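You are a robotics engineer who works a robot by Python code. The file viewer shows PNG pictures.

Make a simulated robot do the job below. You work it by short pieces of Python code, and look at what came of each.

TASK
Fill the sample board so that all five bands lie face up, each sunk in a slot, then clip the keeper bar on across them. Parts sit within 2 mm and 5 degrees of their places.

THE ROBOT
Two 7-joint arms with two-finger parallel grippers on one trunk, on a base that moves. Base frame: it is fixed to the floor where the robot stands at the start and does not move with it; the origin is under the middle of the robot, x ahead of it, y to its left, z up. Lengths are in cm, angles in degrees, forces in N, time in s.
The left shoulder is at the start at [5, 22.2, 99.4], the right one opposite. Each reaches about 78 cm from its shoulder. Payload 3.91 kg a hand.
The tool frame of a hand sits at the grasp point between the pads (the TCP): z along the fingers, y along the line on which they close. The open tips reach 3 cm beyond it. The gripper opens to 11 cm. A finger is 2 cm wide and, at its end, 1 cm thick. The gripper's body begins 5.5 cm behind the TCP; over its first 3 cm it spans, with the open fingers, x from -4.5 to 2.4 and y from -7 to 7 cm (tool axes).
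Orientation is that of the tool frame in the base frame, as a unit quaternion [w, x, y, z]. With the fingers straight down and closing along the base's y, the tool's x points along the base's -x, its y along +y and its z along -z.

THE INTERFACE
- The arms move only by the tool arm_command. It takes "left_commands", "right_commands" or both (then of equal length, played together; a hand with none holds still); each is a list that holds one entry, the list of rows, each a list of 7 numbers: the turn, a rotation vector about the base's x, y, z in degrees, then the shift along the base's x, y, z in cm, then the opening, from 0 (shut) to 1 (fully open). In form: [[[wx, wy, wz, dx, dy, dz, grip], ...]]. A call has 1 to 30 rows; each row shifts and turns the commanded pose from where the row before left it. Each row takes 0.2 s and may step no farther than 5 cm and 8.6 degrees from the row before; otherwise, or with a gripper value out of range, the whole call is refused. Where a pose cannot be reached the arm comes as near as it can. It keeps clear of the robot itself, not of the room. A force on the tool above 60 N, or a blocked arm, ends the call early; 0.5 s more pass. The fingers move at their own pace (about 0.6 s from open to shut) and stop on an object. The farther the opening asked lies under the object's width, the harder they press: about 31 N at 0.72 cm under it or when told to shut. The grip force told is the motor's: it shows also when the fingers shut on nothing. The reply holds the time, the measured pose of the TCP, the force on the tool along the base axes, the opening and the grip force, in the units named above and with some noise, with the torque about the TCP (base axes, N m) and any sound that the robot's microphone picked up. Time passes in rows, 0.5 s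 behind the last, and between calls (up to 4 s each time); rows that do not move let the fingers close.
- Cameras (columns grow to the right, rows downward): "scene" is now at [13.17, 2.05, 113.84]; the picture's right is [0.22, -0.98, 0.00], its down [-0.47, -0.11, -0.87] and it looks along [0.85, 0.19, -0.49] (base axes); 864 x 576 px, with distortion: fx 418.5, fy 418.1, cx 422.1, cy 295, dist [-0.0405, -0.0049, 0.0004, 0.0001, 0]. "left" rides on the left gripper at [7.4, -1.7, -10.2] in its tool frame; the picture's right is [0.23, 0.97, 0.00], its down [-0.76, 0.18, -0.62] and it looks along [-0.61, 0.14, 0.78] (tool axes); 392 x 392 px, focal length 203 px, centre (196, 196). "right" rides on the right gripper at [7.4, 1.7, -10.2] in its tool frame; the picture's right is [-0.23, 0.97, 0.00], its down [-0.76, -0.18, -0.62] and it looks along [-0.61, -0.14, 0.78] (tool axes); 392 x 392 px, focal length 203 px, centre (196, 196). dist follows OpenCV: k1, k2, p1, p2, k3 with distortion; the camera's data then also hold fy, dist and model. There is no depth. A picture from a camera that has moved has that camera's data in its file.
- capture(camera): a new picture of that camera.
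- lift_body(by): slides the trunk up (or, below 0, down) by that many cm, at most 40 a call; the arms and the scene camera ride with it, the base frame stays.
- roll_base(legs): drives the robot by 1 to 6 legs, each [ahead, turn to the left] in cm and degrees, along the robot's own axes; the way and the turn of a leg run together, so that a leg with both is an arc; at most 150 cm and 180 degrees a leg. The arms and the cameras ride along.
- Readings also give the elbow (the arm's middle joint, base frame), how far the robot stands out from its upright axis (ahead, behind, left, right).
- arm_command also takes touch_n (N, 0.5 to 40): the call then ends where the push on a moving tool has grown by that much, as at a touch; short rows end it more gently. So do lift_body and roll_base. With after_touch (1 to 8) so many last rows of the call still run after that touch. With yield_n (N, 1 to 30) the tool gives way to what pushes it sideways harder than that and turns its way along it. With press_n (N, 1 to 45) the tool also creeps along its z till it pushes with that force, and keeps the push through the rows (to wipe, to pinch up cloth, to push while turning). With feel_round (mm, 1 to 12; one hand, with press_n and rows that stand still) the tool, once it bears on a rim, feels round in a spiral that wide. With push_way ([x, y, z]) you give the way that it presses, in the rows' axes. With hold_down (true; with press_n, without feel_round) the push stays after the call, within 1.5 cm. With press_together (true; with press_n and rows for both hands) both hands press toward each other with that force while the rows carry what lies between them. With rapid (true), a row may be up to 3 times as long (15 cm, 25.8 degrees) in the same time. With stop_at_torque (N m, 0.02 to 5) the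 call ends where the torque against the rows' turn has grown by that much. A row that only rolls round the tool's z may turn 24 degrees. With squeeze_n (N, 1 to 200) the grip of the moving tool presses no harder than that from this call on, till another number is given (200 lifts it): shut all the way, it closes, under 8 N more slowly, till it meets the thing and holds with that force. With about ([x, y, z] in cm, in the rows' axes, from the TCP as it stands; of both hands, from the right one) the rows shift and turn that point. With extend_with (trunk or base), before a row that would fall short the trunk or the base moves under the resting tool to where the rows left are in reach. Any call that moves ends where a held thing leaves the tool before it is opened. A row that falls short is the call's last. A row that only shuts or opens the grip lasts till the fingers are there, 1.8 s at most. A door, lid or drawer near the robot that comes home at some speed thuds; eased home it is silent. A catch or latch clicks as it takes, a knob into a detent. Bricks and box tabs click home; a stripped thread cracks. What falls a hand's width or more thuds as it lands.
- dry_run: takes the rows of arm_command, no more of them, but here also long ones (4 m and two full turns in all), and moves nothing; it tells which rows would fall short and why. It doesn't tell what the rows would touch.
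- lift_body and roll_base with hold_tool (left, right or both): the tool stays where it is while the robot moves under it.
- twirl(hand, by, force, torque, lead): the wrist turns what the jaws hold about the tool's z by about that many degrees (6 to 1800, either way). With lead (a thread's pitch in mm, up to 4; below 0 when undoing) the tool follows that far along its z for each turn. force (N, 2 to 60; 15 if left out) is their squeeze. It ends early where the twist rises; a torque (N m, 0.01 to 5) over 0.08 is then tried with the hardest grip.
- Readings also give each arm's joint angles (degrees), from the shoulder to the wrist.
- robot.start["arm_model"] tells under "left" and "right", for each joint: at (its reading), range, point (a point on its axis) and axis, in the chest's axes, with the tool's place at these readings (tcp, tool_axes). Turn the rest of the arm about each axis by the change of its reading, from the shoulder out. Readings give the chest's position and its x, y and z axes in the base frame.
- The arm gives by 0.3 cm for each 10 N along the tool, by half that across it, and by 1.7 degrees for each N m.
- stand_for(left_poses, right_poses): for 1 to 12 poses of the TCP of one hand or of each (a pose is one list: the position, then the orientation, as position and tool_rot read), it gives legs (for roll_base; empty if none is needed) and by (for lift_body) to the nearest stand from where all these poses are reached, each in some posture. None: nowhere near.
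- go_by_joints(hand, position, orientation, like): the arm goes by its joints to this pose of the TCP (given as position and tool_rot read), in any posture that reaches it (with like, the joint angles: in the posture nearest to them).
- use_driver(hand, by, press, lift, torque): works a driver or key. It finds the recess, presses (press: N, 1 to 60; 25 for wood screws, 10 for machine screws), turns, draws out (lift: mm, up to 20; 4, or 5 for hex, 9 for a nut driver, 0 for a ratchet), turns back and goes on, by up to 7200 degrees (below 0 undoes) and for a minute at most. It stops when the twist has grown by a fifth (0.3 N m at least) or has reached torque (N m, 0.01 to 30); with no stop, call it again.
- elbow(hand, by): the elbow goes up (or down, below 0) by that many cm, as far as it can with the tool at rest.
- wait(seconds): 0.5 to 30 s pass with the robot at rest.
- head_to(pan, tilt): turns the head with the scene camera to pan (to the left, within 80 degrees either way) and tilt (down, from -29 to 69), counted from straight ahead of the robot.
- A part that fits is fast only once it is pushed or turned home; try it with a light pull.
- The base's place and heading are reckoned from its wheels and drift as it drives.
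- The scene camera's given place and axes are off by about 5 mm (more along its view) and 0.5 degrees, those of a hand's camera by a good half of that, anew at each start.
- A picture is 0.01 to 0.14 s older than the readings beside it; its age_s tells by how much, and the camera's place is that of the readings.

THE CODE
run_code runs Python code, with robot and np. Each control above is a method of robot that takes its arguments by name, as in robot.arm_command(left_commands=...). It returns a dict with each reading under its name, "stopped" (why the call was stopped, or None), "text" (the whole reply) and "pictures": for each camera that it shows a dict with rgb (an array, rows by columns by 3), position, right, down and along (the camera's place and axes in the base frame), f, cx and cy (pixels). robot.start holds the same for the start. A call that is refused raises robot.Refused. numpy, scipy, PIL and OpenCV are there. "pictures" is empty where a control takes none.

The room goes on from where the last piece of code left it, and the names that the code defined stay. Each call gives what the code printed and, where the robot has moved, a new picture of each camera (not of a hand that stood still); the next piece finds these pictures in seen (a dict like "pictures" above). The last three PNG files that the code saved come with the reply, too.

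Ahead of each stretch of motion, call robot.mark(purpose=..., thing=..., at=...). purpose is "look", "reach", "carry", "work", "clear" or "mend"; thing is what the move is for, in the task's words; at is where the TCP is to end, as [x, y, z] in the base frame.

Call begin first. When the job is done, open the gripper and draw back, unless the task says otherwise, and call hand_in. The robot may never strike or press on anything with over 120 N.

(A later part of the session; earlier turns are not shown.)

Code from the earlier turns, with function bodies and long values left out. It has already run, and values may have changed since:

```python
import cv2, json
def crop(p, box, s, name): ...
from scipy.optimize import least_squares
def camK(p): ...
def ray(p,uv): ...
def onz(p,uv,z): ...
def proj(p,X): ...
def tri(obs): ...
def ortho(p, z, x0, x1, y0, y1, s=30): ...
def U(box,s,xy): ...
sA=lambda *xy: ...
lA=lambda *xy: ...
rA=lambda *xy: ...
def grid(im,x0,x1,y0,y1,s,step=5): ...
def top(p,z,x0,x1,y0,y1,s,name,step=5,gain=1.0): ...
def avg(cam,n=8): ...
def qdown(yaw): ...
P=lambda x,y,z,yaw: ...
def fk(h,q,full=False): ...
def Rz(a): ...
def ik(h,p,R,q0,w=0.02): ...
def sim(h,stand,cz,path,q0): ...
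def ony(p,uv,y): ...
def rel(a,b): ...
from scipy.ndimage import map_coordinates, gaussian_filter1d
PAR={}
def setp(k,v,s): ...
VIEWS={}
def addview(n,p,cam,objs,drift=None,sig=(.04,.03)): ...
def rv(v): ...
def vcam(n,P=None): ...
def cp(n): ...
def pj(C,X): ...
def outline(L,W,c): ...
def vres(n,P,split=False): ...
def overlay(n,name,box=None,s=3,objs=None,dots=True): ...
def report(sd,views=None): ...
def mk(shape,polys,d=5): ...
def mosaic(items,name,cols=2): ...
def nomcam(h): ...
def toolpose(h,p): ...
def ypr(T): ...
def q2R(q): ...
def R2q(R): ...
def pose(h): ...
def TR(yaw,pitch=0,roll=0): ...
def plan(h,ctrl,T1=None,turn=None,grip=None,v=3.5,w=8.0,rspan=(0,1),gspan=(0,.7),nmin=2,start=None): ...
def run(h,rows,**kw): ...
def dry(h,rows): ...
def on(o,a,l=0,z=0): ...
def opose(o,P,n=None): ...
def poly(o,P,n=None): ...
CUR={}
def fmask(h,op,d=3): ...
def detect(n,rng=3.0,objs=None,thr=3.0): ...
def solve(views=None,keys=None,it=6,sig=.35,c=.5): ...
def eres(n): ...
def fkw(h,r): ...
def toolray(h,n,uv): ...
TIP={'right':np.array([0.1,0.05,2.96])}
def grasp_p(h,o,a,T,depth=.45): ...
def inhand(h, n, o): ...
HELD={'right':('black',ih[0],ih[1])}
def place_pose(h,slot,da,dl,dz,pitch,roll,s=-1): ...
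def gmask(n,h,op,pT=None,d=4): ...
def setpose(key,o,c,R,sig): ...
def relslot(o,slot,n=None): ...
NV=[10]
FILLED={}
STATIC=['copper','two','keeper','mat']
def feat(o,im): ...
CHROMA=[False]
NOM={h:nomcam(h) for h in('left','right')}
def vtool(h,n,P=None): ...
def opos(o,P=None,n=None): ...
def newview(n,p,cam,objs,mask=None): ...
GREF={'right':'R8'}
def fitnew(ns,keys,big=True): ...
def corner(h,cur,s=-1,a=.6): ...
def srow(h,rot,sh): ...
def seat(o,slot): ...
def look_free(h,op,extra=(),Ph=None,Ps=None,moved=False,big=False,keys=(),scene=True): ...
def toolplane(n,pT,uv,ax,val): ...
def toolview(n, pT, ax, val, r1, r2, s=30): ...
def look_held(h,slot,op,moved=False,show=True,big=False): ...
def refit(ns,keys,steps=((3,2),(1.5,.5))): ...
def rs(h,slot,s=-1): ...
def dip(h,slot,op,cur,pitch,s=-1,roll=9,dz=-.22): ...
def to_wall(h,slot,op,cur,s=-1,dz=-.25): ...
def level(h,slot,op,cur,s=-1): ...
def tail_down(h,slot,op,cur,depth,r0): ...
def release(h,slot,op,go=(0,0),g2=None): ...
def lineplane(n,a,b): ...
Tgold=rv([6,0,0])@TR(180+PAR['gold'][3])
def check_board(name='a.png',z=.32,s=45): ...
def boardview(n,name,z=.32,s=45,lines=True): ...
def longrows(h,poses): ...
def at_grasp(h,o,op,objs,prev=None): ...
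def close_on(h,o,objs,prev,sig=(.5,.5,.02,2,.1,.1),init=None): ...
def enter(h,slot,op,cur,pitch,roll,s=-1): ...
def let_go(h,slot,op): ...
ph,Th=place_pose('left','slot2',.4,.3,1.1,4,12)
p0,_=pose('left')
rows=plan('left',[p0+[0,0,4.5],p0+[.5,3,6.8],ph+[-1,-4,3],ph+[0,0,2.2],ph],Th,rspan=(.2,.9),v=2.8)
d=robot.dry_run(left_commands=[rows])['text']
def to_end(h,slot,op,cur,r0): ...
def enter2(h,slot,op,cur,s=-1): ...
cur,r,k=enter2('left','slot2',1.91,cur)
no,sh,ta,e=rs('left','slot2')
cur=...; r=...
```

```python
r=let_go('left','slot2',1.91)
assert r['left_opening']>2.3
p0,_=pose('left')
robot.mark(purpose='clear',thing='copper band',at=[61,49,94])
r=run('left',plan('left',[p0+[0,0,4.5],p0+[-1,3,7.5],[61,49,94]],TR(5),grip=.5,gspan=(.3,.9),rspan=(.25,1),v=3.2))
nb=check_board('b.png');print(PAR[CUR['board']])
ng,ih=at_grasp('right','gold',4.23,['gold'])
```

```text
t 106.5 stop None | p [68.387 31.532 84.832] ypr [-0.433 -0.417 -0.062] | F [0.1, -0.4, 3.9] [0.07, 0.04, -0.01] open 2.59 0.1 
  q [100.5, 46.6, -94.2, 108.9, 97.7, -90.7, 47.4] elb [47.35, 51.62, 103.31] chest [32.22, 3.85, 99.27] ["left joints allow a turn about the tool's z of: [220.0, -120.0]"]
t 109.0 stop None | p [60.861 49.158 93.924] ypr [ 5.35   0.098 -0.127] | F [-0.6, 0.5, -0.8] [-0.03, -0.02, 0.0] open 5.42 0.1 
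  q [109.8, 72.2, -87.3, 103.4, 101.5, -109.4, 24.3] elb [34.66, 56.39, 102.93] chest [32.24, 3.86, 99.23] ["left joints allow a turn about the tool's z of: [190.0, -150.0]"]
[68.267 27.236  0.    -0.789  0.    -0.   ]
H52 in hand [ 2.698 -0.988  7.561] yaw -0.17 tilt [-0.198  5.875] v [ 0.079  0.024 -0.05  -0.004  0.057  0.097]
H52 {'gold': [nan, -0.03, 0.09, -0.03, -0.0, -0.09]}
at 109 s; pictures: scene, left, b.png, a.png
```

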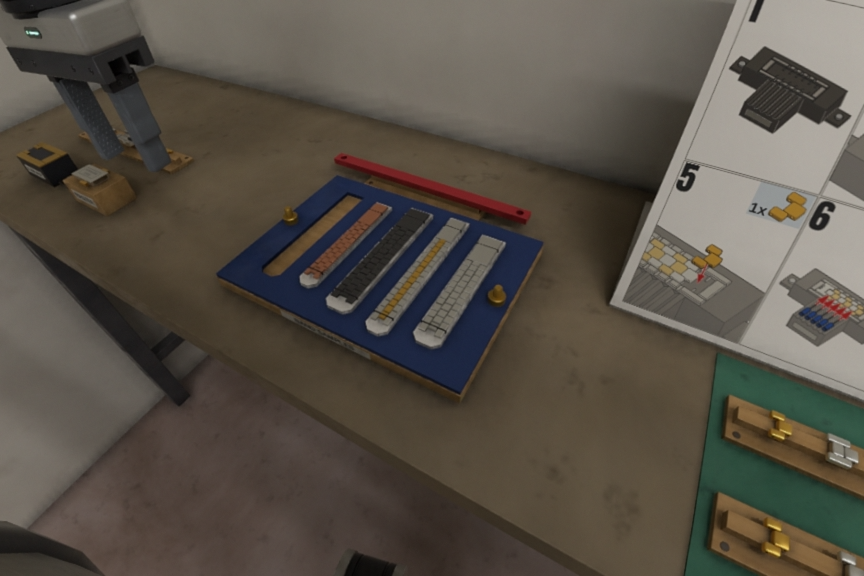

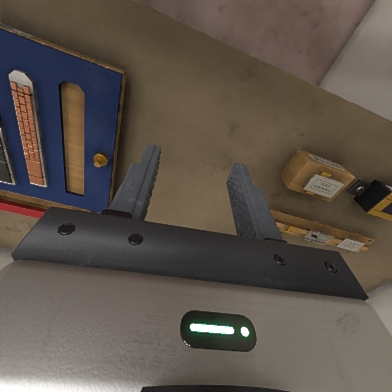

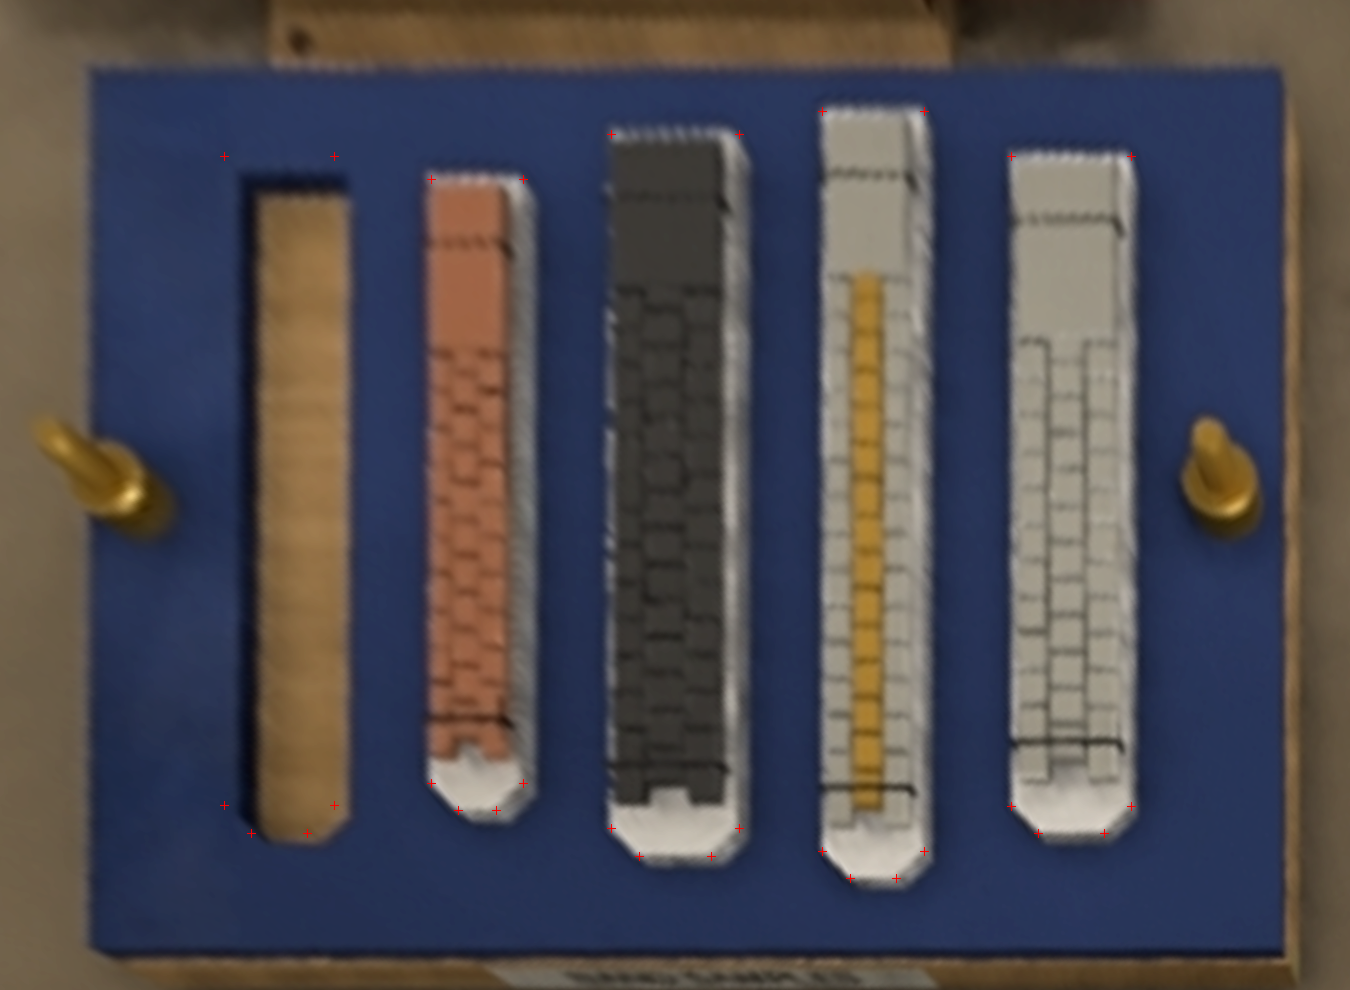

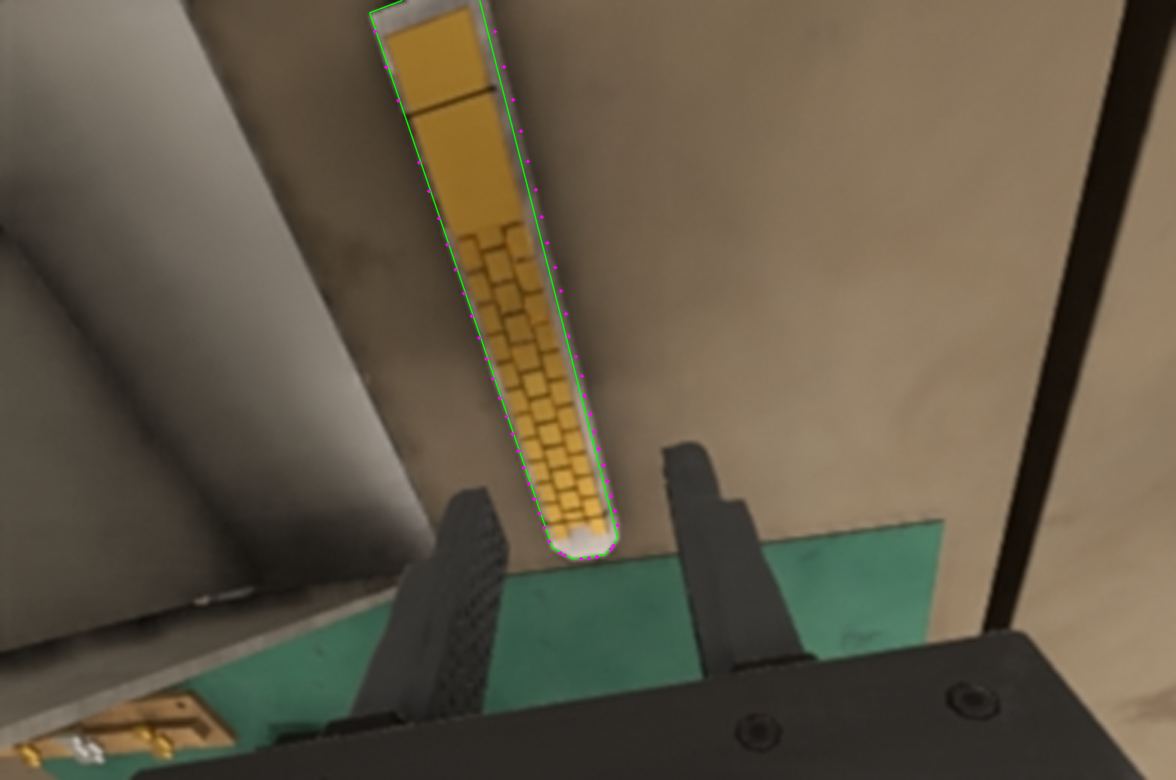

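```python
TIP['right']=np.array([0.05,0.0,3.05])
g=grasp_p('right','gold',-2.5,Tgold,.38)+[0,-.1,0]
robot.mark(purpose='reach',thing='gold band',at=g.tolist())
r=run('right',plan('right',[g+[0,-.25,2.3],g],Tgold,grip=.32,v=.5,gspan=(0,1),start=vtool('right',ng)),touch_n=3)
n,ih=at_grasp('right','gold',r['right_opening'],['gold'])
```

```text
t 111.6 stop None | p [ 78.073 -42.589  83.484] ypr [178.622  -0.321  -5.918] | F [0.1, -0.7, 0.2] [0.02, -0.04, 0.03] open 3.61 0.1 
  q [62.0, 95.4, -59.1, 85.9, -81.8, 92.7, 7.3] elb [49.34, -45.19, 100.75] chest [32.24, 3.87, 99.23] ["right joints allow a turn about the tool's z of: [160.0, -180.0]"]
H53 in hand [ 2.574 -0.143  2.73 ] yaw -0.17 tilt [-0.362  5.941] v [ 0.061  0.024  0.    -0.075  0.071  0.05 ]
H53 {'gold': [nan, -0.02, 0.07, -0.01, -0.0, -0.1]}
at 112 s; pictures: scene, right, a.png
```

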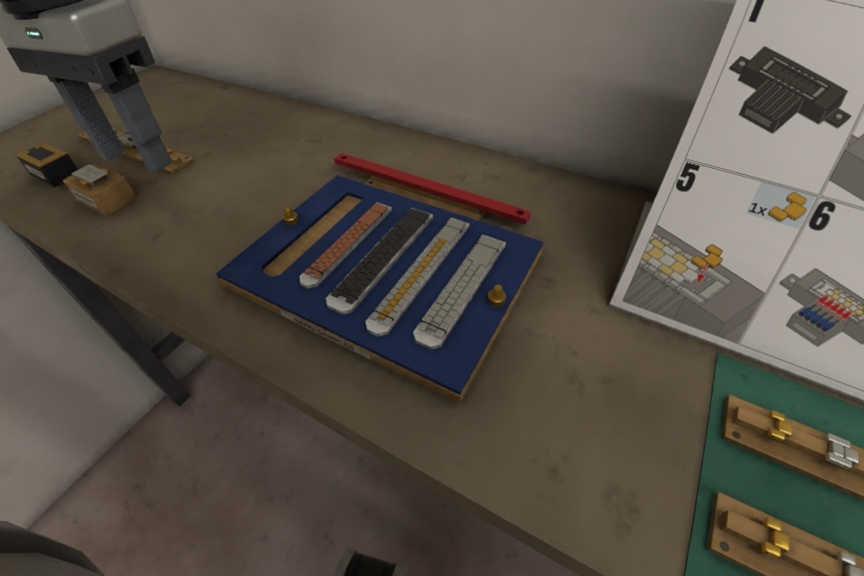

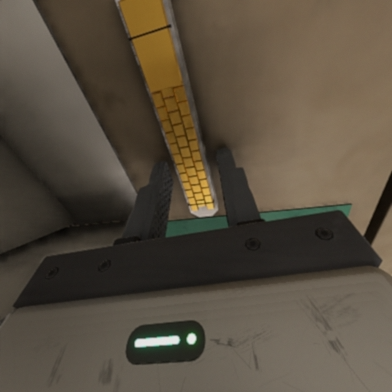

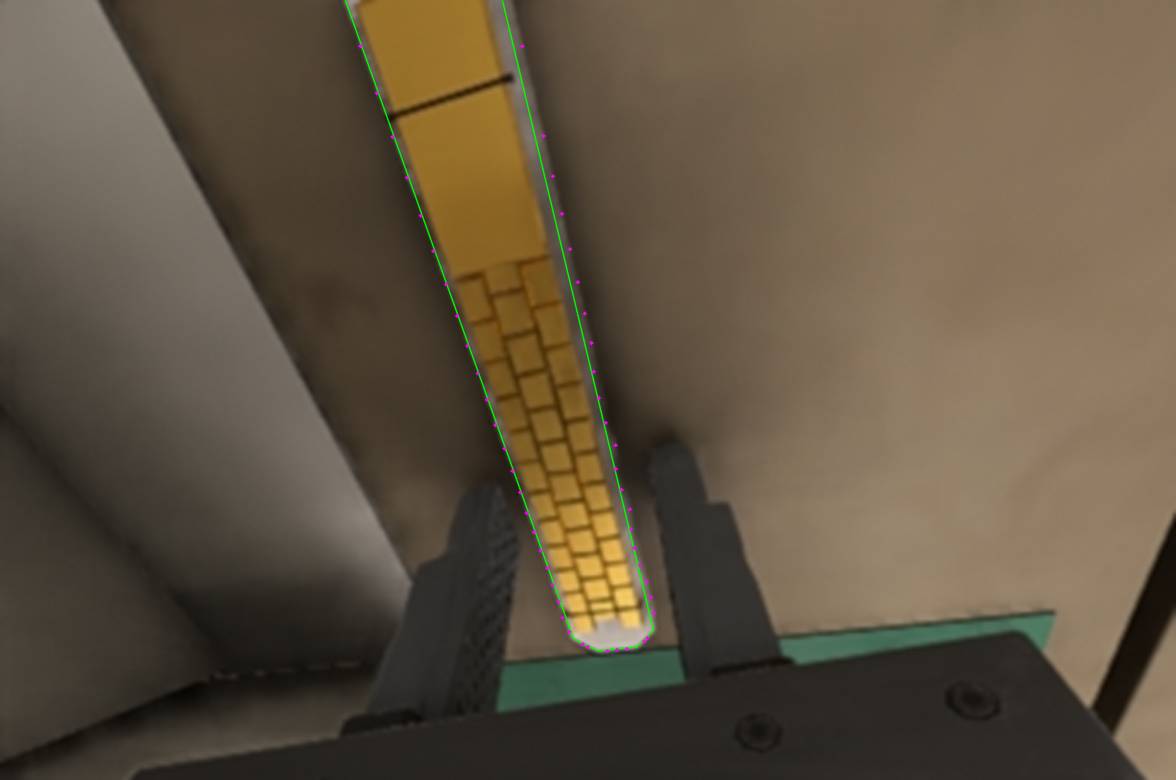

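```python
r=run('right',[[0,0,0,0,0,-.07,.30],[0,0,0,0,0,-.06,.285]],touch_n=3)
n,ih=at_grasp('right','gold',r['right_opening'],['gold'])
if ih[0][2]<2.72:
    r=close_on('right','gold',['gold'],n,sig=(.5,.5,.08,2,.2,3),init=[0,0,.05,0,0,3]);print(PAR['g_gold'],np.degrees(HELD['right'][2][2,:2]))
    overlay(GREF['right'],'a.png',(60,0,300,240),4)
```

```text
t 112.6 stop None | p [ 78.242 -42.512  83.307] ypr [178.663  -0.2    -5.879] | F [-0.2, 0.2, 0.3] [0.0, -0.02, -0.02] open 2.99 0.1 
  q [61.9, 95.3, -59.1, 85.9, -81.8, 92.5, 7.3] elb [49.4, -45.49, 100.68] chest [32.24, 3.87, 99.23] ["right joints allow a turn about the tool's z of: [160.0, -180.0]"]
H54 in hand [ 2.477 -0.149  2.632] yaw -0.21 tilt [-0.304  5.884] v [ 0.114  0.059 -0.091  0.012  0.157  0.019]
H54 {'gold': [nan, -0.01, 0.1, 0.08, -0.12, -0.03]}
t 113.4 stop None | p [ 78.246 -42.516  83.349] ypr [178.711  -0.158  -5.834] | F [0.5, -0.4, 1.4] [0.02, 0.01, 0.04] open 2.32 31.3 
  q [61.9, 95.3, -59.1, 85.9, -81.9, 92.6, 7.3] elb [49.4, -45.49, 100.68] chest [32.23, 3.87, 99.23] ["right joints allow a turn about the tool's z of: [160.0, -180.0]"]
H55 in hand [ 2.605 -0.005  2.548] yaw -0.32
H55 {'gold': [nan, -0.02, 0.16, -0.11, nan, -0.11]}
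[ 80.695 -42.285   0.099  -1.091  -0.017   2.493] [-0.266  3.354]
at 113 s; pictures: scene, right, a.png
```

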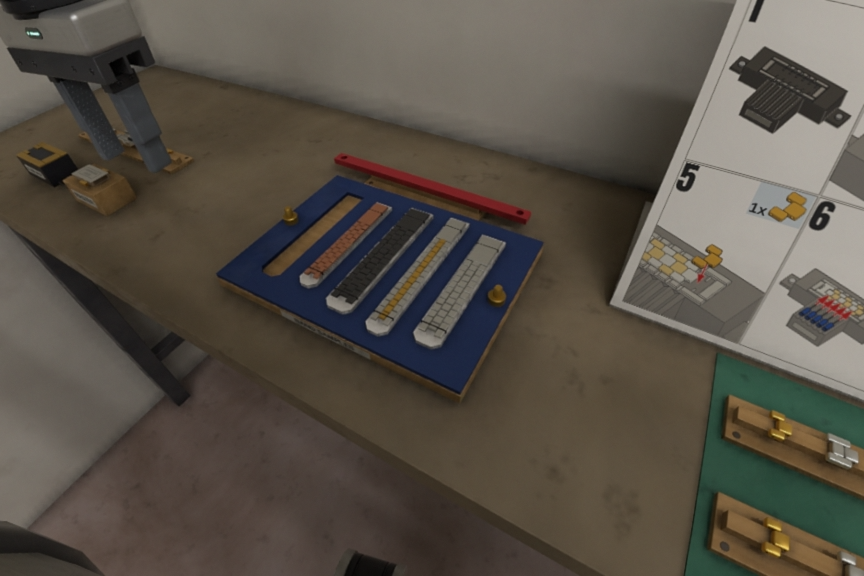

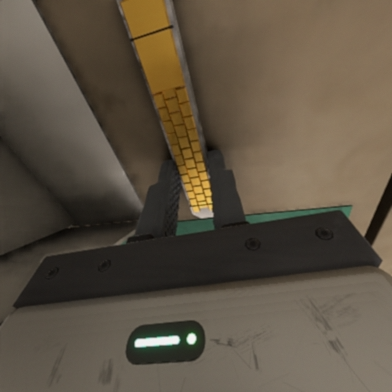

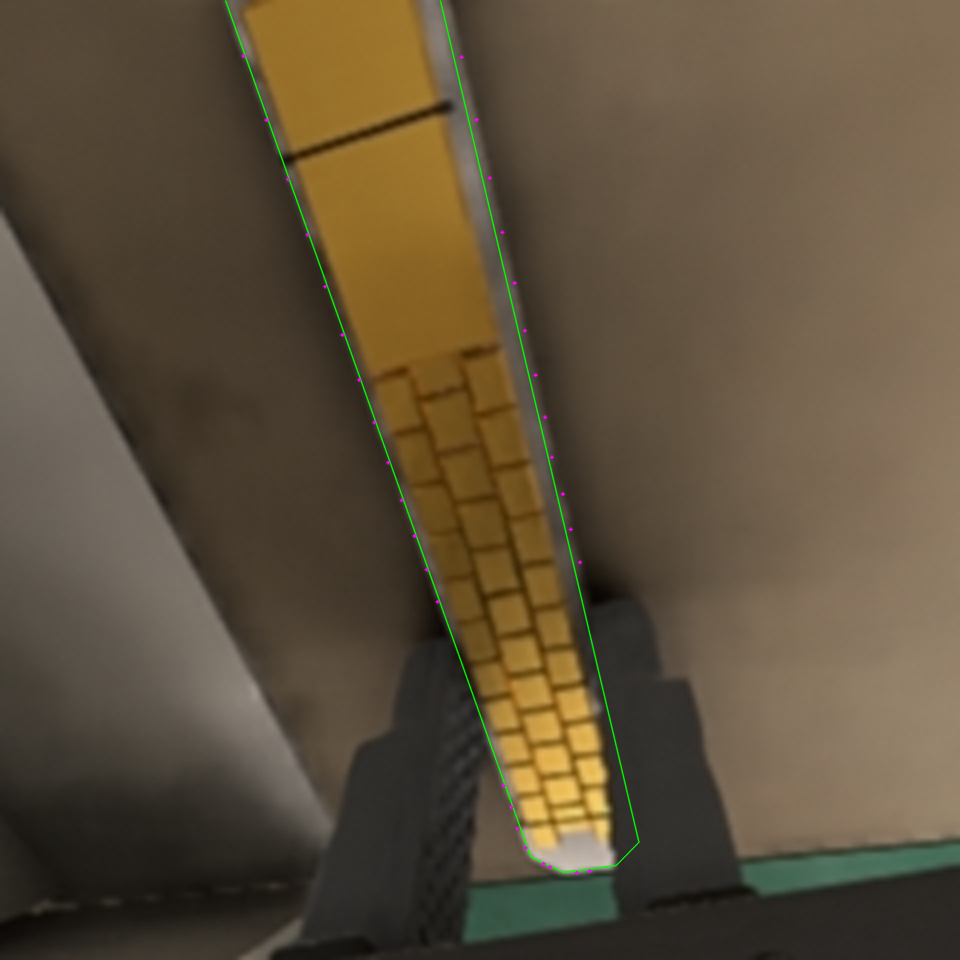

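```python
print('card edge',ony(cp('Rb'),[(0,223.5),(45,210.5),(90,197)],-36.15))
ph,Th=place_pose('right','slot1',.4,.3,1.1,4.5,10);print(ph,ypr(Th))
oc=np.array([32.15,3.9,0]);pre=Rz(-16)@(ph+[0,0,3.5]-oc)+oc;Tpre=Rz(-16)@Th;p0,_=pose('right')
rows=plan('right',[p0+[0,-.8,4.5],p0+[-3,-3,8.5],[63.5,-45,93],[63,-12,93],[63.5,8,93],pre+[-2,-5,1.5],pre],Tpre,rspan=(.3,.95),v=3.9)
print(len(rows),(p0+np.cumsum(np.array(rows)[:,3:6],0)).round(1).tolist())
d=robot.dry_run(right_commands=[rows])['text'];print(d);assert d.startswith('every row')
robot.mark(purpose='carry',thing='gold band',at=place_pose('right','slot1',0,0,-.3,0,0)[0].tolist())
r=run('right',rows)
```

```text
card edge [[ 78.192 -36.15   89.849]
 [ 76.324 -36.15   86.573]
 [ 73.091 -36.15   80.79 ]]
[65.905 35.619 86.69 ] [178.957   4.167 -13.374]
26 [[78.2, -42.8, 84.6], [77.9, -43.3, 87.0], [76.5, -44.6, 90.2], [73.2, -45.3, 91.8], [69.5, -45.3, 92.4], [66.3, -43.5, 92.7], [64.6, -40.2, 92.9], [63.8, -36.5, 93.0], [63.4, -32.7, 93.0], [63.3, -29.0, 93.0], [63.2, -25.2, 93.0], [63.2, -21.4, 93.0], [63.1, -17.7, 93.0], [63.1, -13.9, 93.0], [63.1, -10.1, 93.0], [63.2, -6.4, 93.0], [63.2, -2.6, 93.0], [63.4, 1.2, 93.0], [63.9, 4.9, 92.9], [64.9, 8.5, 92.8], [66.3, 12.0, 92.5], [68.2, 15.3, 92.2], [70.1, 18.5, 91.7], [71.8, 21.7, 91.1], [72.9, 24.0, 90.5], [73.3, 25.1, 90.2]]
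every row is in reach
t 119.0 stop None | p [73.513 25.361 89.985] ypr [162.884   4.366 -13.431] | F [0.0, -0.7, -0.7] [0.01, 0.01, 0.0] open 2.33 30.9 
  q [94.8, -1.1, -78.3, 77.2, -96.5, 91.2, 109.0] elb [70.43, -6.57, 102.29] chest [32.24, 3.87, 99.23] ["right joints allow a turn about the tool's z of: [60.0, -280.0]"]
at 119 s; pictures: scene, right
```

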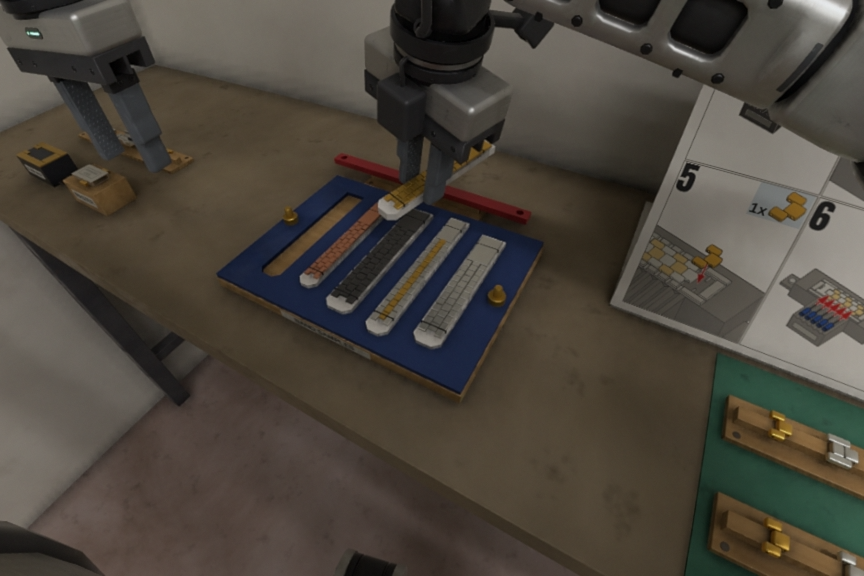

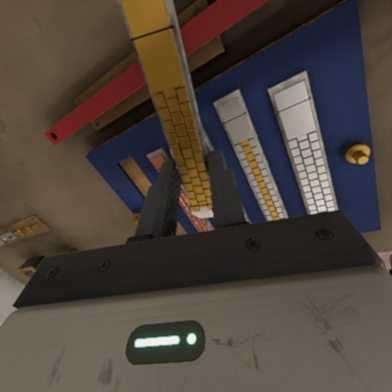

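```python
r=robot.roll_base(legs=[[0,16]]);print(r['text'])
STATIC[:]=['keeper']
b=PAR['keeper'];setp('mvKp',[b[0],b[1],0,b[3],0,0],[1,1,.001,2,.001,.001]);CUR['keeper']='mvKp'
NV[0]+=1;k=NV[0];n='S%d'%k;setp('mvB%d'%k,PAR[CUR['board']],[1,1,.001,2,.001,.001]);CUR['board']='mvB%d'%k
newview(n,avg('scene',4),'scene',['board','slot1','keeper']);VIEWS[n]['mask']=gmask(n,'right',2.3);setp('v_'+n,[0]*6,[.08]*3+[.05]*3)
for rng,c in((9,6),(4,2),(1.5,.5)):
    CHROMA[0]=rng>2;detect(n,rng);solve([n],[CUR['board'],'mvKp','v_'+n],it=4,c=c)
print(PAR[CUR['board']],PAR['mvKp'],PAR['v_'+n]);eres(n);overlay(n,'c.png',(250,120,700,450),3)
```

```text
time: 120.4
left_position: [47.82, 55.18, 93.9]
left_tool_rot: [-0.001, -0.18, 0.984, 0.0]
left_wrist_force: [0.4, -0.3, 0.8]
left_ft_torque: [0.02, 0.0, 0.0]
left_opening: 5.42
left_grasp_force: 0.1
left_joint angles: [109.9, 72.2, -87.5, 103.6, 101.5, -109.3, 24.5]
left_elbow: [20.83, 55.09, 103.05]
right_position: [66.37, 35.55, 90.13]
right_tool_rot: [-0.116, 0.992, -0.011, 0.039]
right_wrist_force: [0.9, 0.7, -0.2]
right_ft_torque: [0.0, 0.02, 0.01]
right_opening: 2.33
right_grasp_force: 31.1
right_joint angles: [94.8, -1.0, -78.2, 77.2, -96.4, 91.3, 108.9]
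right_elbow: [71.82, 4.13, 102.2]
trunk travel left (down, up): [-23.5, 24.8]
robot x, y, heading: [32.27, 4.25, 29.3]
stands out: [51.2, 29.3, 56.1, 29.3]
chest position: [32.25, 3.86, 99.23]
chest axes: [[0.8687, 0.4954, -0.0002], [-0.4954, 0.8687, 0.0002], [0.0002, -0.0001, 1.0]]
head pan, tilt: [14.0, 48.0]
[68.216 27.367  0.    -0.681  0.    -0.   ] [81.473 29.853 -0.    88.591  0.     0.   ] [-0.022  0.018 -0.018  0.001  0.017  0.018]
S56 {'board': [-0.0, -0.0, nan, -0.02, nan, -0.01], 'slot1': [0.1, 0.04, 0.17, 0.05, -0.2, 0.02], 'keeper': [nan, 0.01, nan, -0.0, nan, 0.01]}
at 120 s; pictures: scene, right, left, c.png
```

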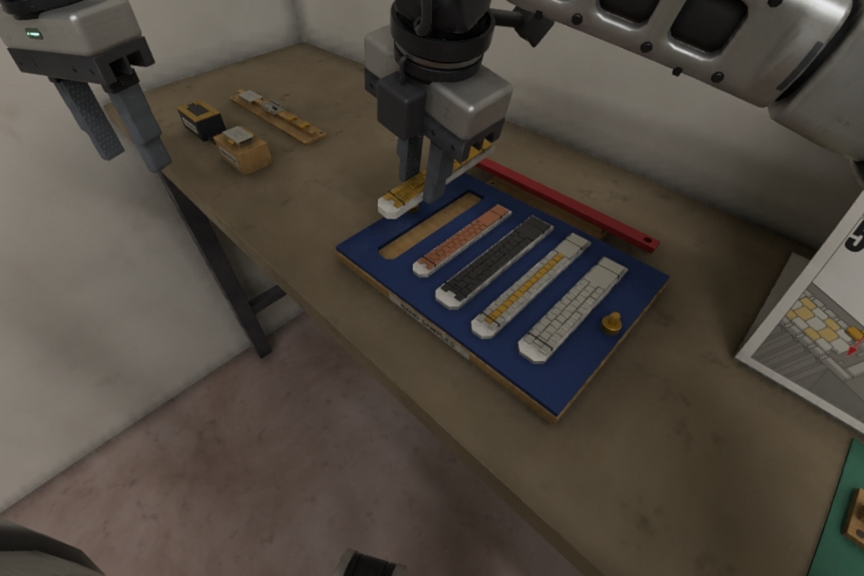

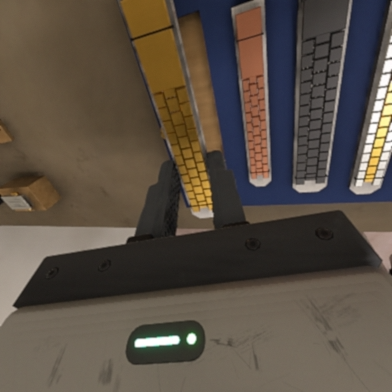

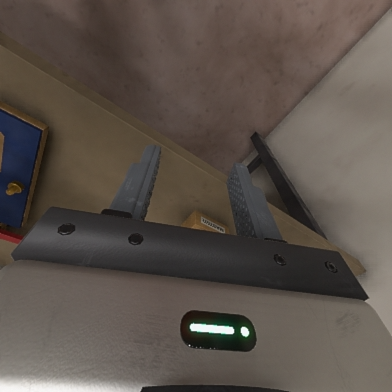

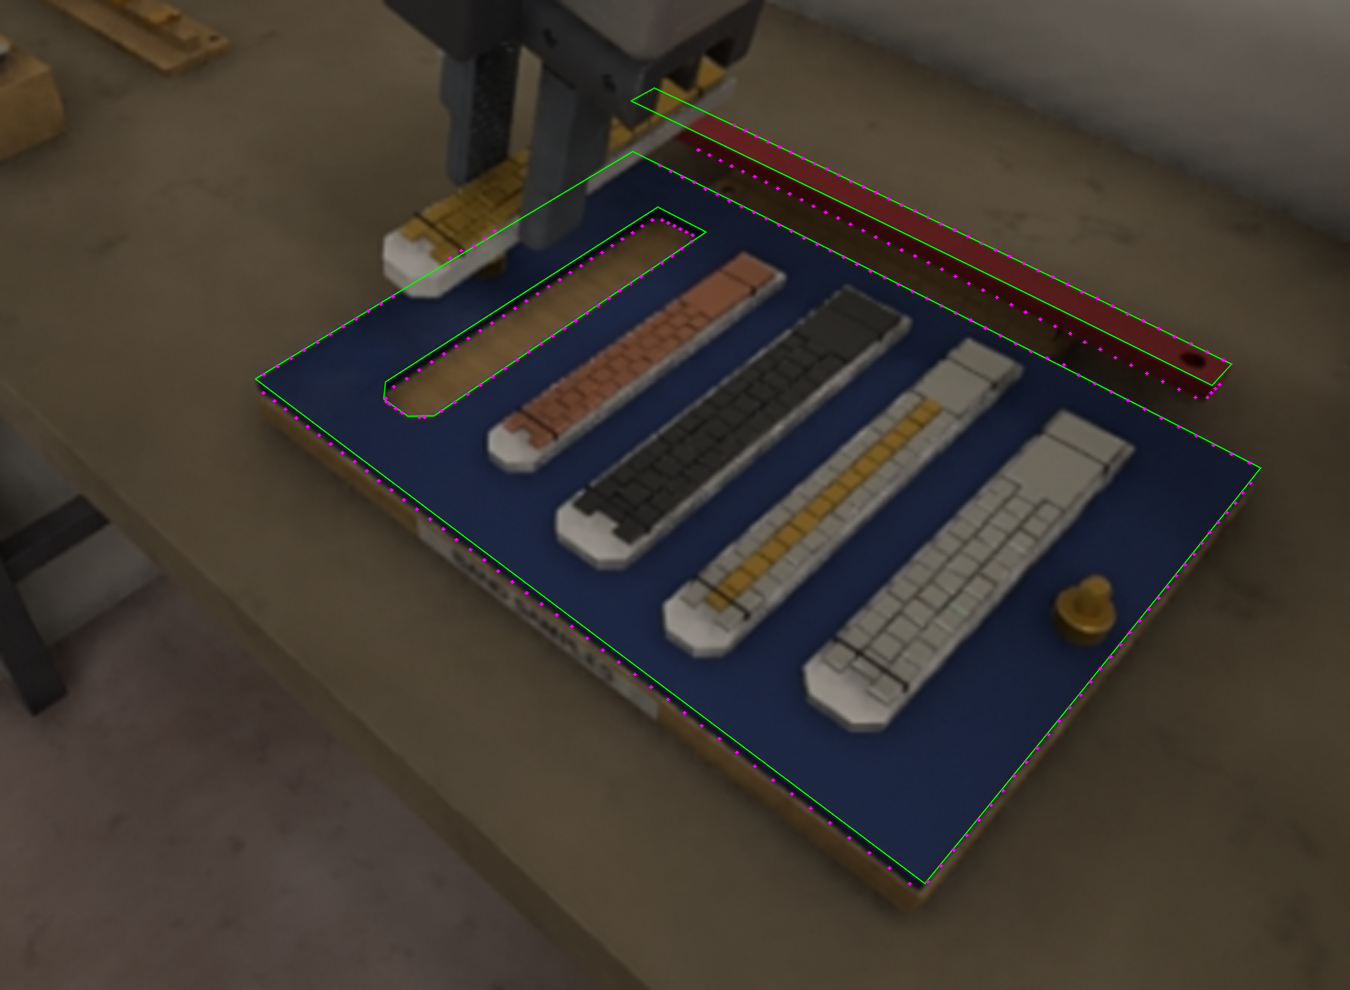

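```python
Pg=avg('right',4);newview('Hg',Pg,'right',[]);newview('Sg',avg('scene',6),'scene',[])
def hp(p):
    g=np.log(p['fl'][...,:2].mean(2)+5);return cv2.GaussianBlur(g,(0,0),.7)-cv2.GaussianBlur(g,(0,0),2.2)
def handcam(h):
    N,t=NOM[h];e=PAR['cam_'+h];f=202.9*(1+e[6]/100);return (np.array([[f,0,196],[0,f,196],[0,0,1.]]),np.zeros(5),rv(e[:3])@N,t+N.T@e[3:6])
Ch=handcam('right');t0_,R0_,_,_=inhand('right','H54','gold')
A,Lx=np.meshgrid(np.arange(-6.3,6.6,.04),np.arange(-.85,.86,.05));G=np.c_[A.ravel(),Lx.ravel(),np.full(A.size,.15)]
u=pj(Ch,G@R0_.T+t0_);M=fmask('right',2.3,2);ok=(u[:,1]>6)&(M[u[:,1].astype(int).clip(0,391),u[:,0].astype(int)]==0);G=G[ok];u=u[ok]
smp=lambda I,u:map_coordinates(I,[u[:,1],u[:,0]],order=3,mode='nearest')
ref=smp(hp(VIEWS['H54']['p']),u);I1=hp(Pg);I2=hp(VIEWS['Sg']['p'])
def ff(x): return np.r_[smp(I1,pj(Ch,G@(rv(x[3:])@R0_).T+t0_+x[:3]))-ref]
for r0 in(0,3,6):
    s=least_squares(ff,[0.05,.15,-.05,-r0,0,0],x_scale=[.05]*3+[1,.3,.3],diff_step=None,loss='soft_l1',f_scale=.03);print(s.x,s.cost,np.degrees((rv(s.x[3:])@R0_)[2,:2]),t0_+s.x[:3])
print(np.sum(ref**2)/2)
mosaic([(VIEWS['H54']['p'],(140,110,240,225),7),(Pg,(140,110,240,225),7)],'a.png')
```

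```text
[ 0.008  0.123  0.032  0.683 -0.355  0.151] 4.369591126012802 [0.049 5.204] [ 2.485 -0.027  2.664]
[ 0.008  0.123  0.032  0.683 -0.355  0.151] 4.369589489006996 [0.05  5.204] [ 2.485 -0.027  2.664]
[ 0.008  0.123  0.032  0.68  -0.356  0.151] 4.369590811872482 [0.05  5.207] [ 2.485 -0.027  2.664]
40.19352
at 120 s; pictures: a.png
```

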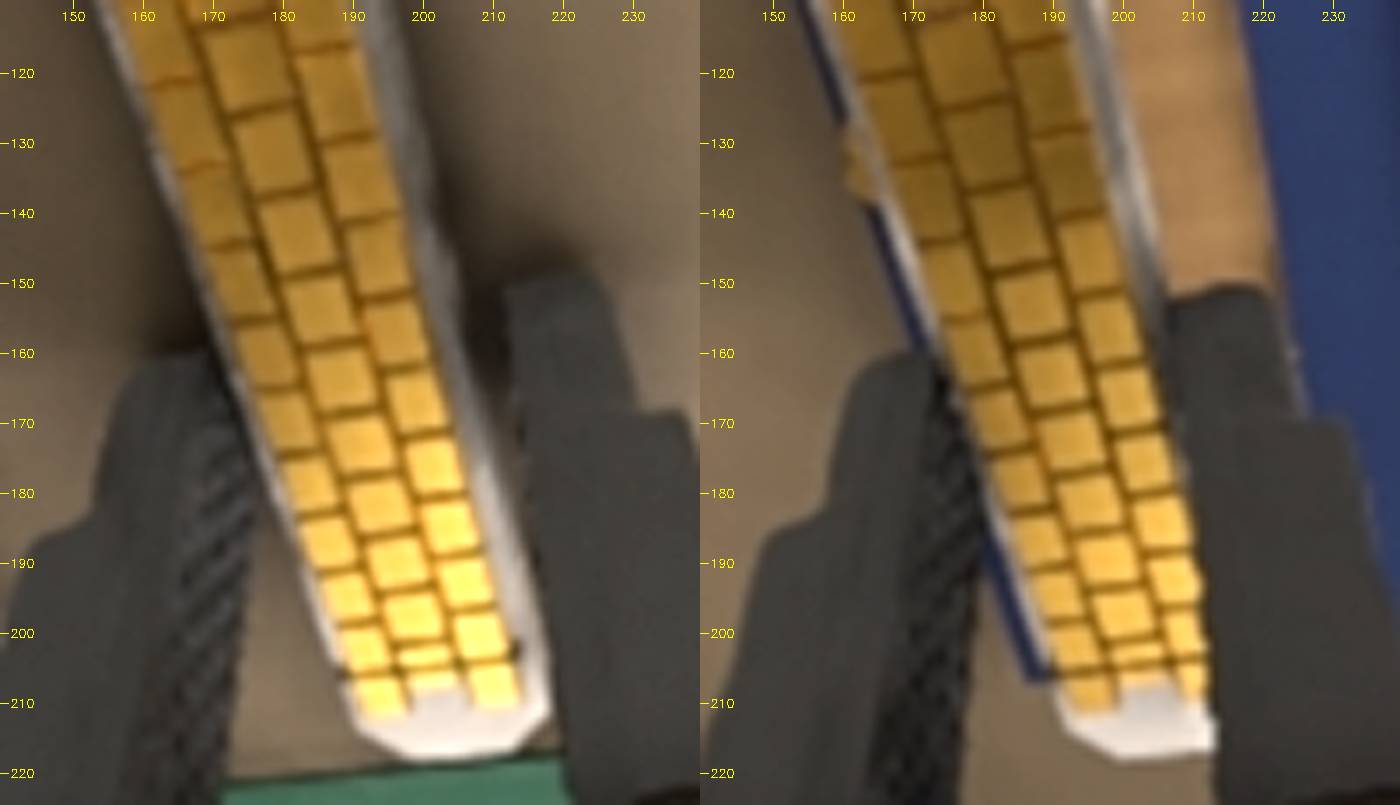

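```python
tn,Rn=t0_+s.x[:3],rv(s.x[3:])@R0_;p,T=vtool('right','H55');setpose('g_gold','gold',p+T@tn,T@Rn,[.01]*6);HELD['right']=('gold',tn,Rn)
_opos=opos
def opos(o,P=None,n=None):
    P=P or PAR;k=(VIEWS[n].get('mv',{}) if n else CUR).get(o)
    if isinstance(k,str) and k.startswith('seat_'):
        cb,Rb=_opos('board',P,n);m=P[k];return cb+Rb@m[:3],Rb@rv([0,0,m[3]])@rv([0,m[4],0])@rv([m[5],0,0])
    return _opos(o,P,n)
for sl,o in FILLED.items():
    setp('seat_'+o,[PAR[sl][0],PAR[sl][1]-.01,.32,0,0,0],[.03,.02,.03,.1,.1,.1]);CUR[o]='seat_'+o
_poly=poly
def poly(o,P,n=None):
    T,dn=_poly(o,P,n);k=(VIEWS[n].get('mv',{}) if n else CUR).get(o)
    return (T,dn*.4) if isinstance(k,str) and k.startswith('seat_') else (T,dn)
STATIC[:]=['keeper','copper','black']
cur=look_held('right','slot1',2.33,moved=True);eres('H%d'%NV[0]);eres('S%d'%NV[0])
```

```text
gold vs slot1 nose [0.853 0.296 4.471] shoulder- [0.838 0.295 4.346] tail [ 0.81  -0.019  5.556] ypr [-1.207 -4.146  8.059]
slip [ 0.024 -0.008 -0.001  0.006  0.117 -0.005] in hand [ 2.509 -0.035  2.658] board [68.216 27.369 -0.665] v [ 0.09  -0.06  -0.306 -0.002 -0.12   0.022]
H57 {'board': [nan, nan, nan, 0.25, nan, nan], 'slot1': [-0.1, nan, nan, nan, nan, 0.07], 'gold': [nan, -0.08, 0.1, -0.01, nan, -0.21], 'copper': [0.23, -0.19, -0.31, -0.22, -0.32, -0.45], 'black': [nan, -0.1, -0.36, -0.5, -0.25, -0.02]}
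S57 {'board': [-0.02, 0.06, nan, -0.02, nan, -0.02], 'slot1': [0.12, 0.11, 0.46, 0.02, -0.17, 0.03], 'gold': [nan, -0.03, -0.05, 0.05, 0.01, -0.06], 'keeper': [nan, -0.0, nan, 0.03, nan, 0.01], 'copper': [-0.24, -0.29, -0.19, 0.27, nan, -0.27], 'black': [-0.27, -0.35, -0.29, 0.28, 0.41, -0.19]}
at 120 s; pictures: a.png, b.png
```

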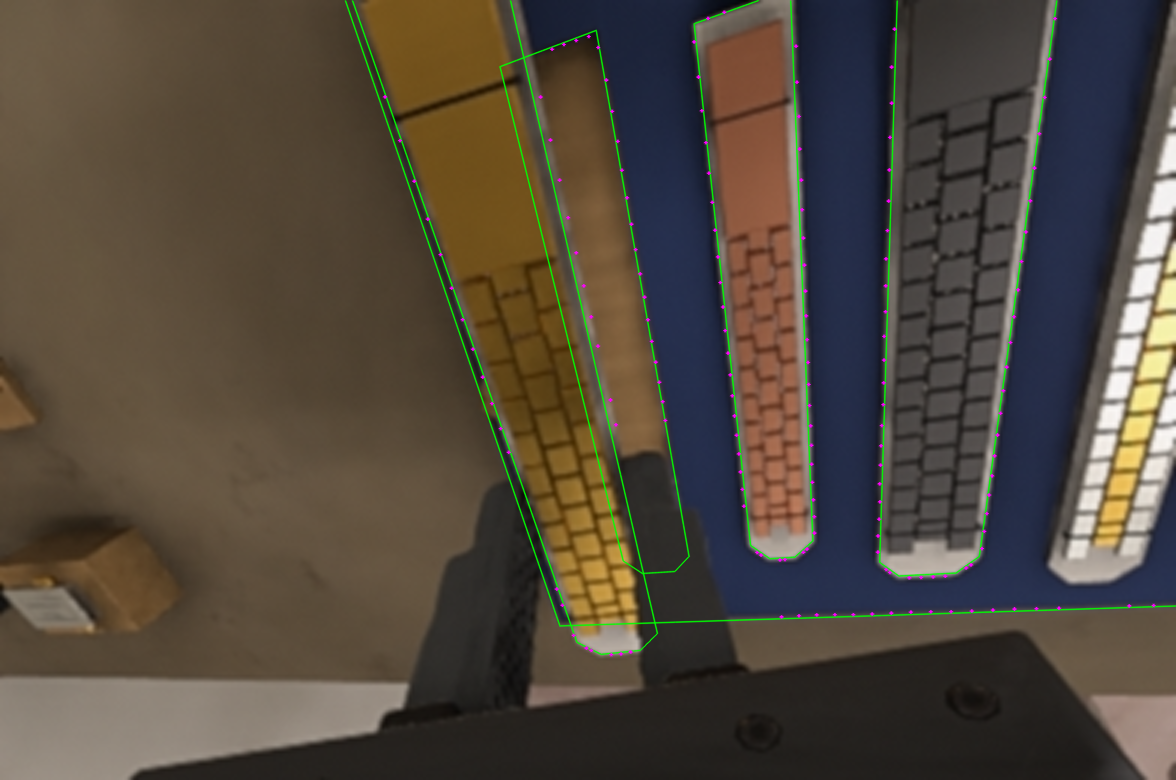

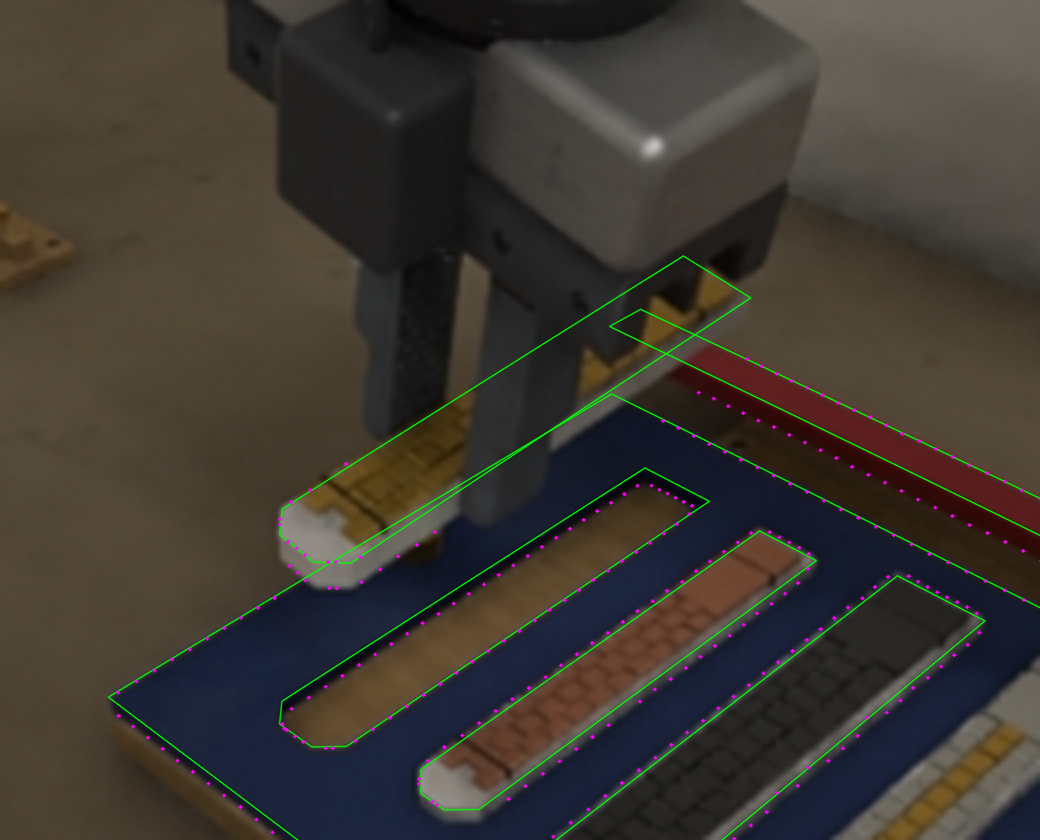

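```python
ph,Th=place_pose('right','slot1',.45,.3,.7,6.5,9.5)
r=run('right',plan('right',[ph+[0,0,1.5],ph],Th,v=1.3,start=cur))
cur=look_held('right','slot1',2.33,show=False)
cur,r=dip('right','slot1',2.33,cur,6.5,-1,9.5,-.22);no,sh,ta,e=rs('right','slot1')
if sh[2]<0.02 and no[0]>.15 and r['right_wrist_force'][2]<1.5: cur,r=to_wall('right','slot1',2.33,cur)
```

```text
t 121.7 stop None | p [65.728 35.642 86.345] ypr [179.595   6.297 -14.798] | F [0.3, 0.3, -1.1] [-0.05, 0.04, -0.02] open 2.33 31.3 
  q [91.5, 0.1, -81.5, 81.9, -100.9, 87.1, 110.7] elb [72.45, 3.57, 100.46] chest [32.24, 3.87, 99.23] ["right joints allow a turn about the tool's z of: [60.0, -280.0]"]
gold vs slot1 nose [0.349 0.288 0.746] shoulder- [0.373 0.308 0.611] tail [0.255 0.352 2.426] ypr [ 0.247 -6.429  9.744]
slip [-0.003 -0.019 -0.001  0.006  0.067 -0.121] in hand [ 2.482 -0.051  2.66 ] board [68.216 27.369 -0.665] v [-0.075  0.234 -0.012  0.036  0.009 -0.08 ]
t 122.9 stop None | p [65.772 35.607 85.704] ypr [179.208   6.48  -14.51 ] | F [0.5, -0.4, -1.1] [-0.04, 0.02, -0.02] open 2.33 30.9 
  q [91.0, 0.1, -82.2, 82.0, -101.5, 86.8, 111.3] elb [72.39, 3.88, 100.04] chest [32.24, 3.87, 99.23] ["right joints allow a turn about the tool's z of: [60.0, -280.0]"]
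gold vs slot1 nose [ 0.418  0.252 -0.026] shoulder- [ 0.433  0.266 -0.151] tail [0.32  0.207 1.685] ypr [-0.173 -6.545  9.369]
slip [ 0.005 -0.029 -0.002  0.     0.013 -0.051] in hand [ 2.49  -0.057  2.661] board [68.216 27.369 -0.665] v [-0.093  0.156 -0.048  0.071 -0.055  0.007]
t 125.1 stop stopped in row 9 (right hand): the force on the tool changed by as much as was asked; the commanded pose now lies on the row's line, as far along as the tool got | p [65.962 35.271 85.695] ypr [179.127   6.447 -14.479] | F [-0.3, 1.2, -0.8] [-0.01, -0.01, 0.01] open 2.32 31.3 
  q [90.9, 0.6, -82.2, 82.5, -101.5, 86.8, 111.4] elb [72.43, 3.36, 100.21] chest [32.24, 3.88, 99.23] ["right joints allow a turn about the tool's z of: [60.0, -280.0]", "stopped in row 9 (right hand): the force on the tool changed by as much as was asked; the commanded pose now lies on the row's line, as far along as the tool got"]
gold vs slot1 nose [ 0.569  0.041 -0.023] shoulder- [ 0.581  0.053 -0.149] tail [ 0.472 -0.049  1.68 ] ypr [-0.342 -6.515  9.377]
slip [-0.006 -0.029  0.    -0.001  0.059 -0.024] in hand [ 2.479 -0.056  2.662] board [68.216 27.369 -0.665] v [-0.065  0.211 -0.076 -0.016 -0.026  0.049]
at 125 s; pictures: scene, right
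```

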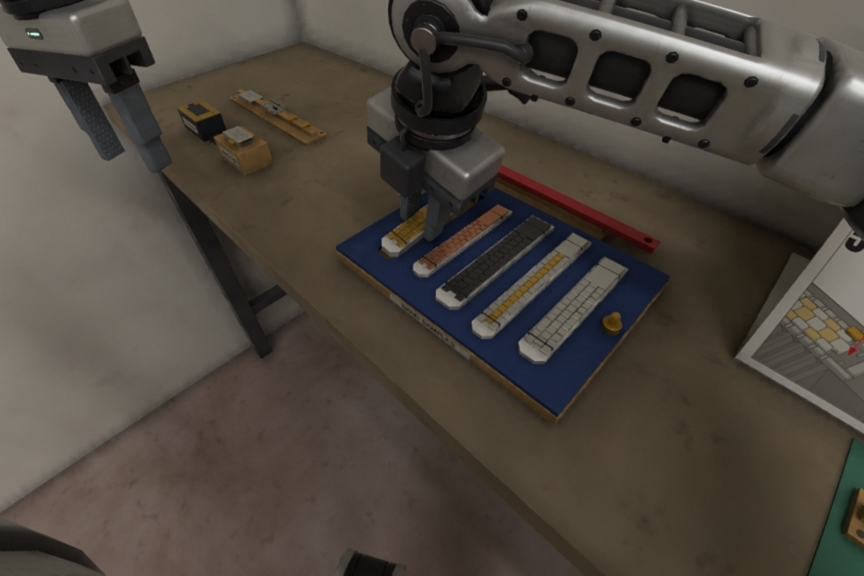

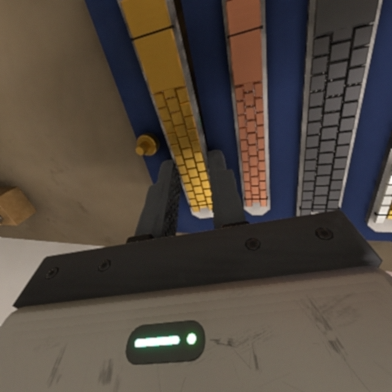

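```python
cur,r=level('right','slot1',2.33,cur);no,sh,ta,e=rs('right','slot1')
if not r['stopped'] and no[2]<-.1 and abs(no[1])<.09 and r['right_wrist_force'][2]<2:
    cur,r=to_end('right','slot1',2.33,cur,r);no,sh,ta,e=rs('right','slot1')
    if no[0]<.07 and no[2]<-.12: cur,r=tail_down('right','slot1',2.33,cur,.25,r)
```

```text
t 126.9 stop None | p [65.548 35.992 85.482] ypr [-179.928    6.399   -5.101] | F [0.0, 4.7, -0.3] [0.11, 0.06, -0.16] open 2.32 30.5 
  q [92.7, -6.6, -83.5, 71.1, -97.1, 93.8, 106.5] elb [70.54, 6.43, 101.06] chest [32.23, 3.9, 99.23] ["right joints allow a turn about the tool's z of: [60.0, -270.0]"]
gold vs slot1 nose [ 0.226  0.031 -0.34 ] shoulder- [ 0.232  0.036 -0.271] tail [0.135 0.16  1.309] ypr [ 0.497 -6.306 -0.152]
slip [ 0.018 -0.022 -0.002  0.014 -0.054  0.156] in hand [ 2.503 -0.042  2.664] board [68.219 27.361 -0.649] v [-0.048  0.027 -0.143  0.016 -0.101  0.015]
t 128.6 stop None | p [65.46  35.884 85.451] ypr [-179.945    6.77    -4.873] | F [3.1, 3.4, -0.9] [0.14, -0.15, -0.14] open 2.32 30.5 
  q [92.8, -6.9, -83.7, 71.3, -97.3, 94.0, 107.0] elb [70.05, 6.82, 100.94] chest [32.26, 3.89, 99.23] ["right joints allow a turn about the tool's z of: [60.0, -280.0]"]
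gold vs slot1 nose [ 0.075  0.026 -0.384] shoulder- [ 0.079  0.031 -0.308] tail [-0.027  0.141  1.355] ypr [ 0.444 -6.656 -0.327]
slip [ 0.013 -0.022 -0.002  0.014 -0.046  0.168] in hand [ 2.498 -0.041  2.664] board [68.22  27.352 -0.651] v [-0.011  0.075 -0.141 -0.058 -0.021  0.066]
at 129 s; pictures: scene, right
```

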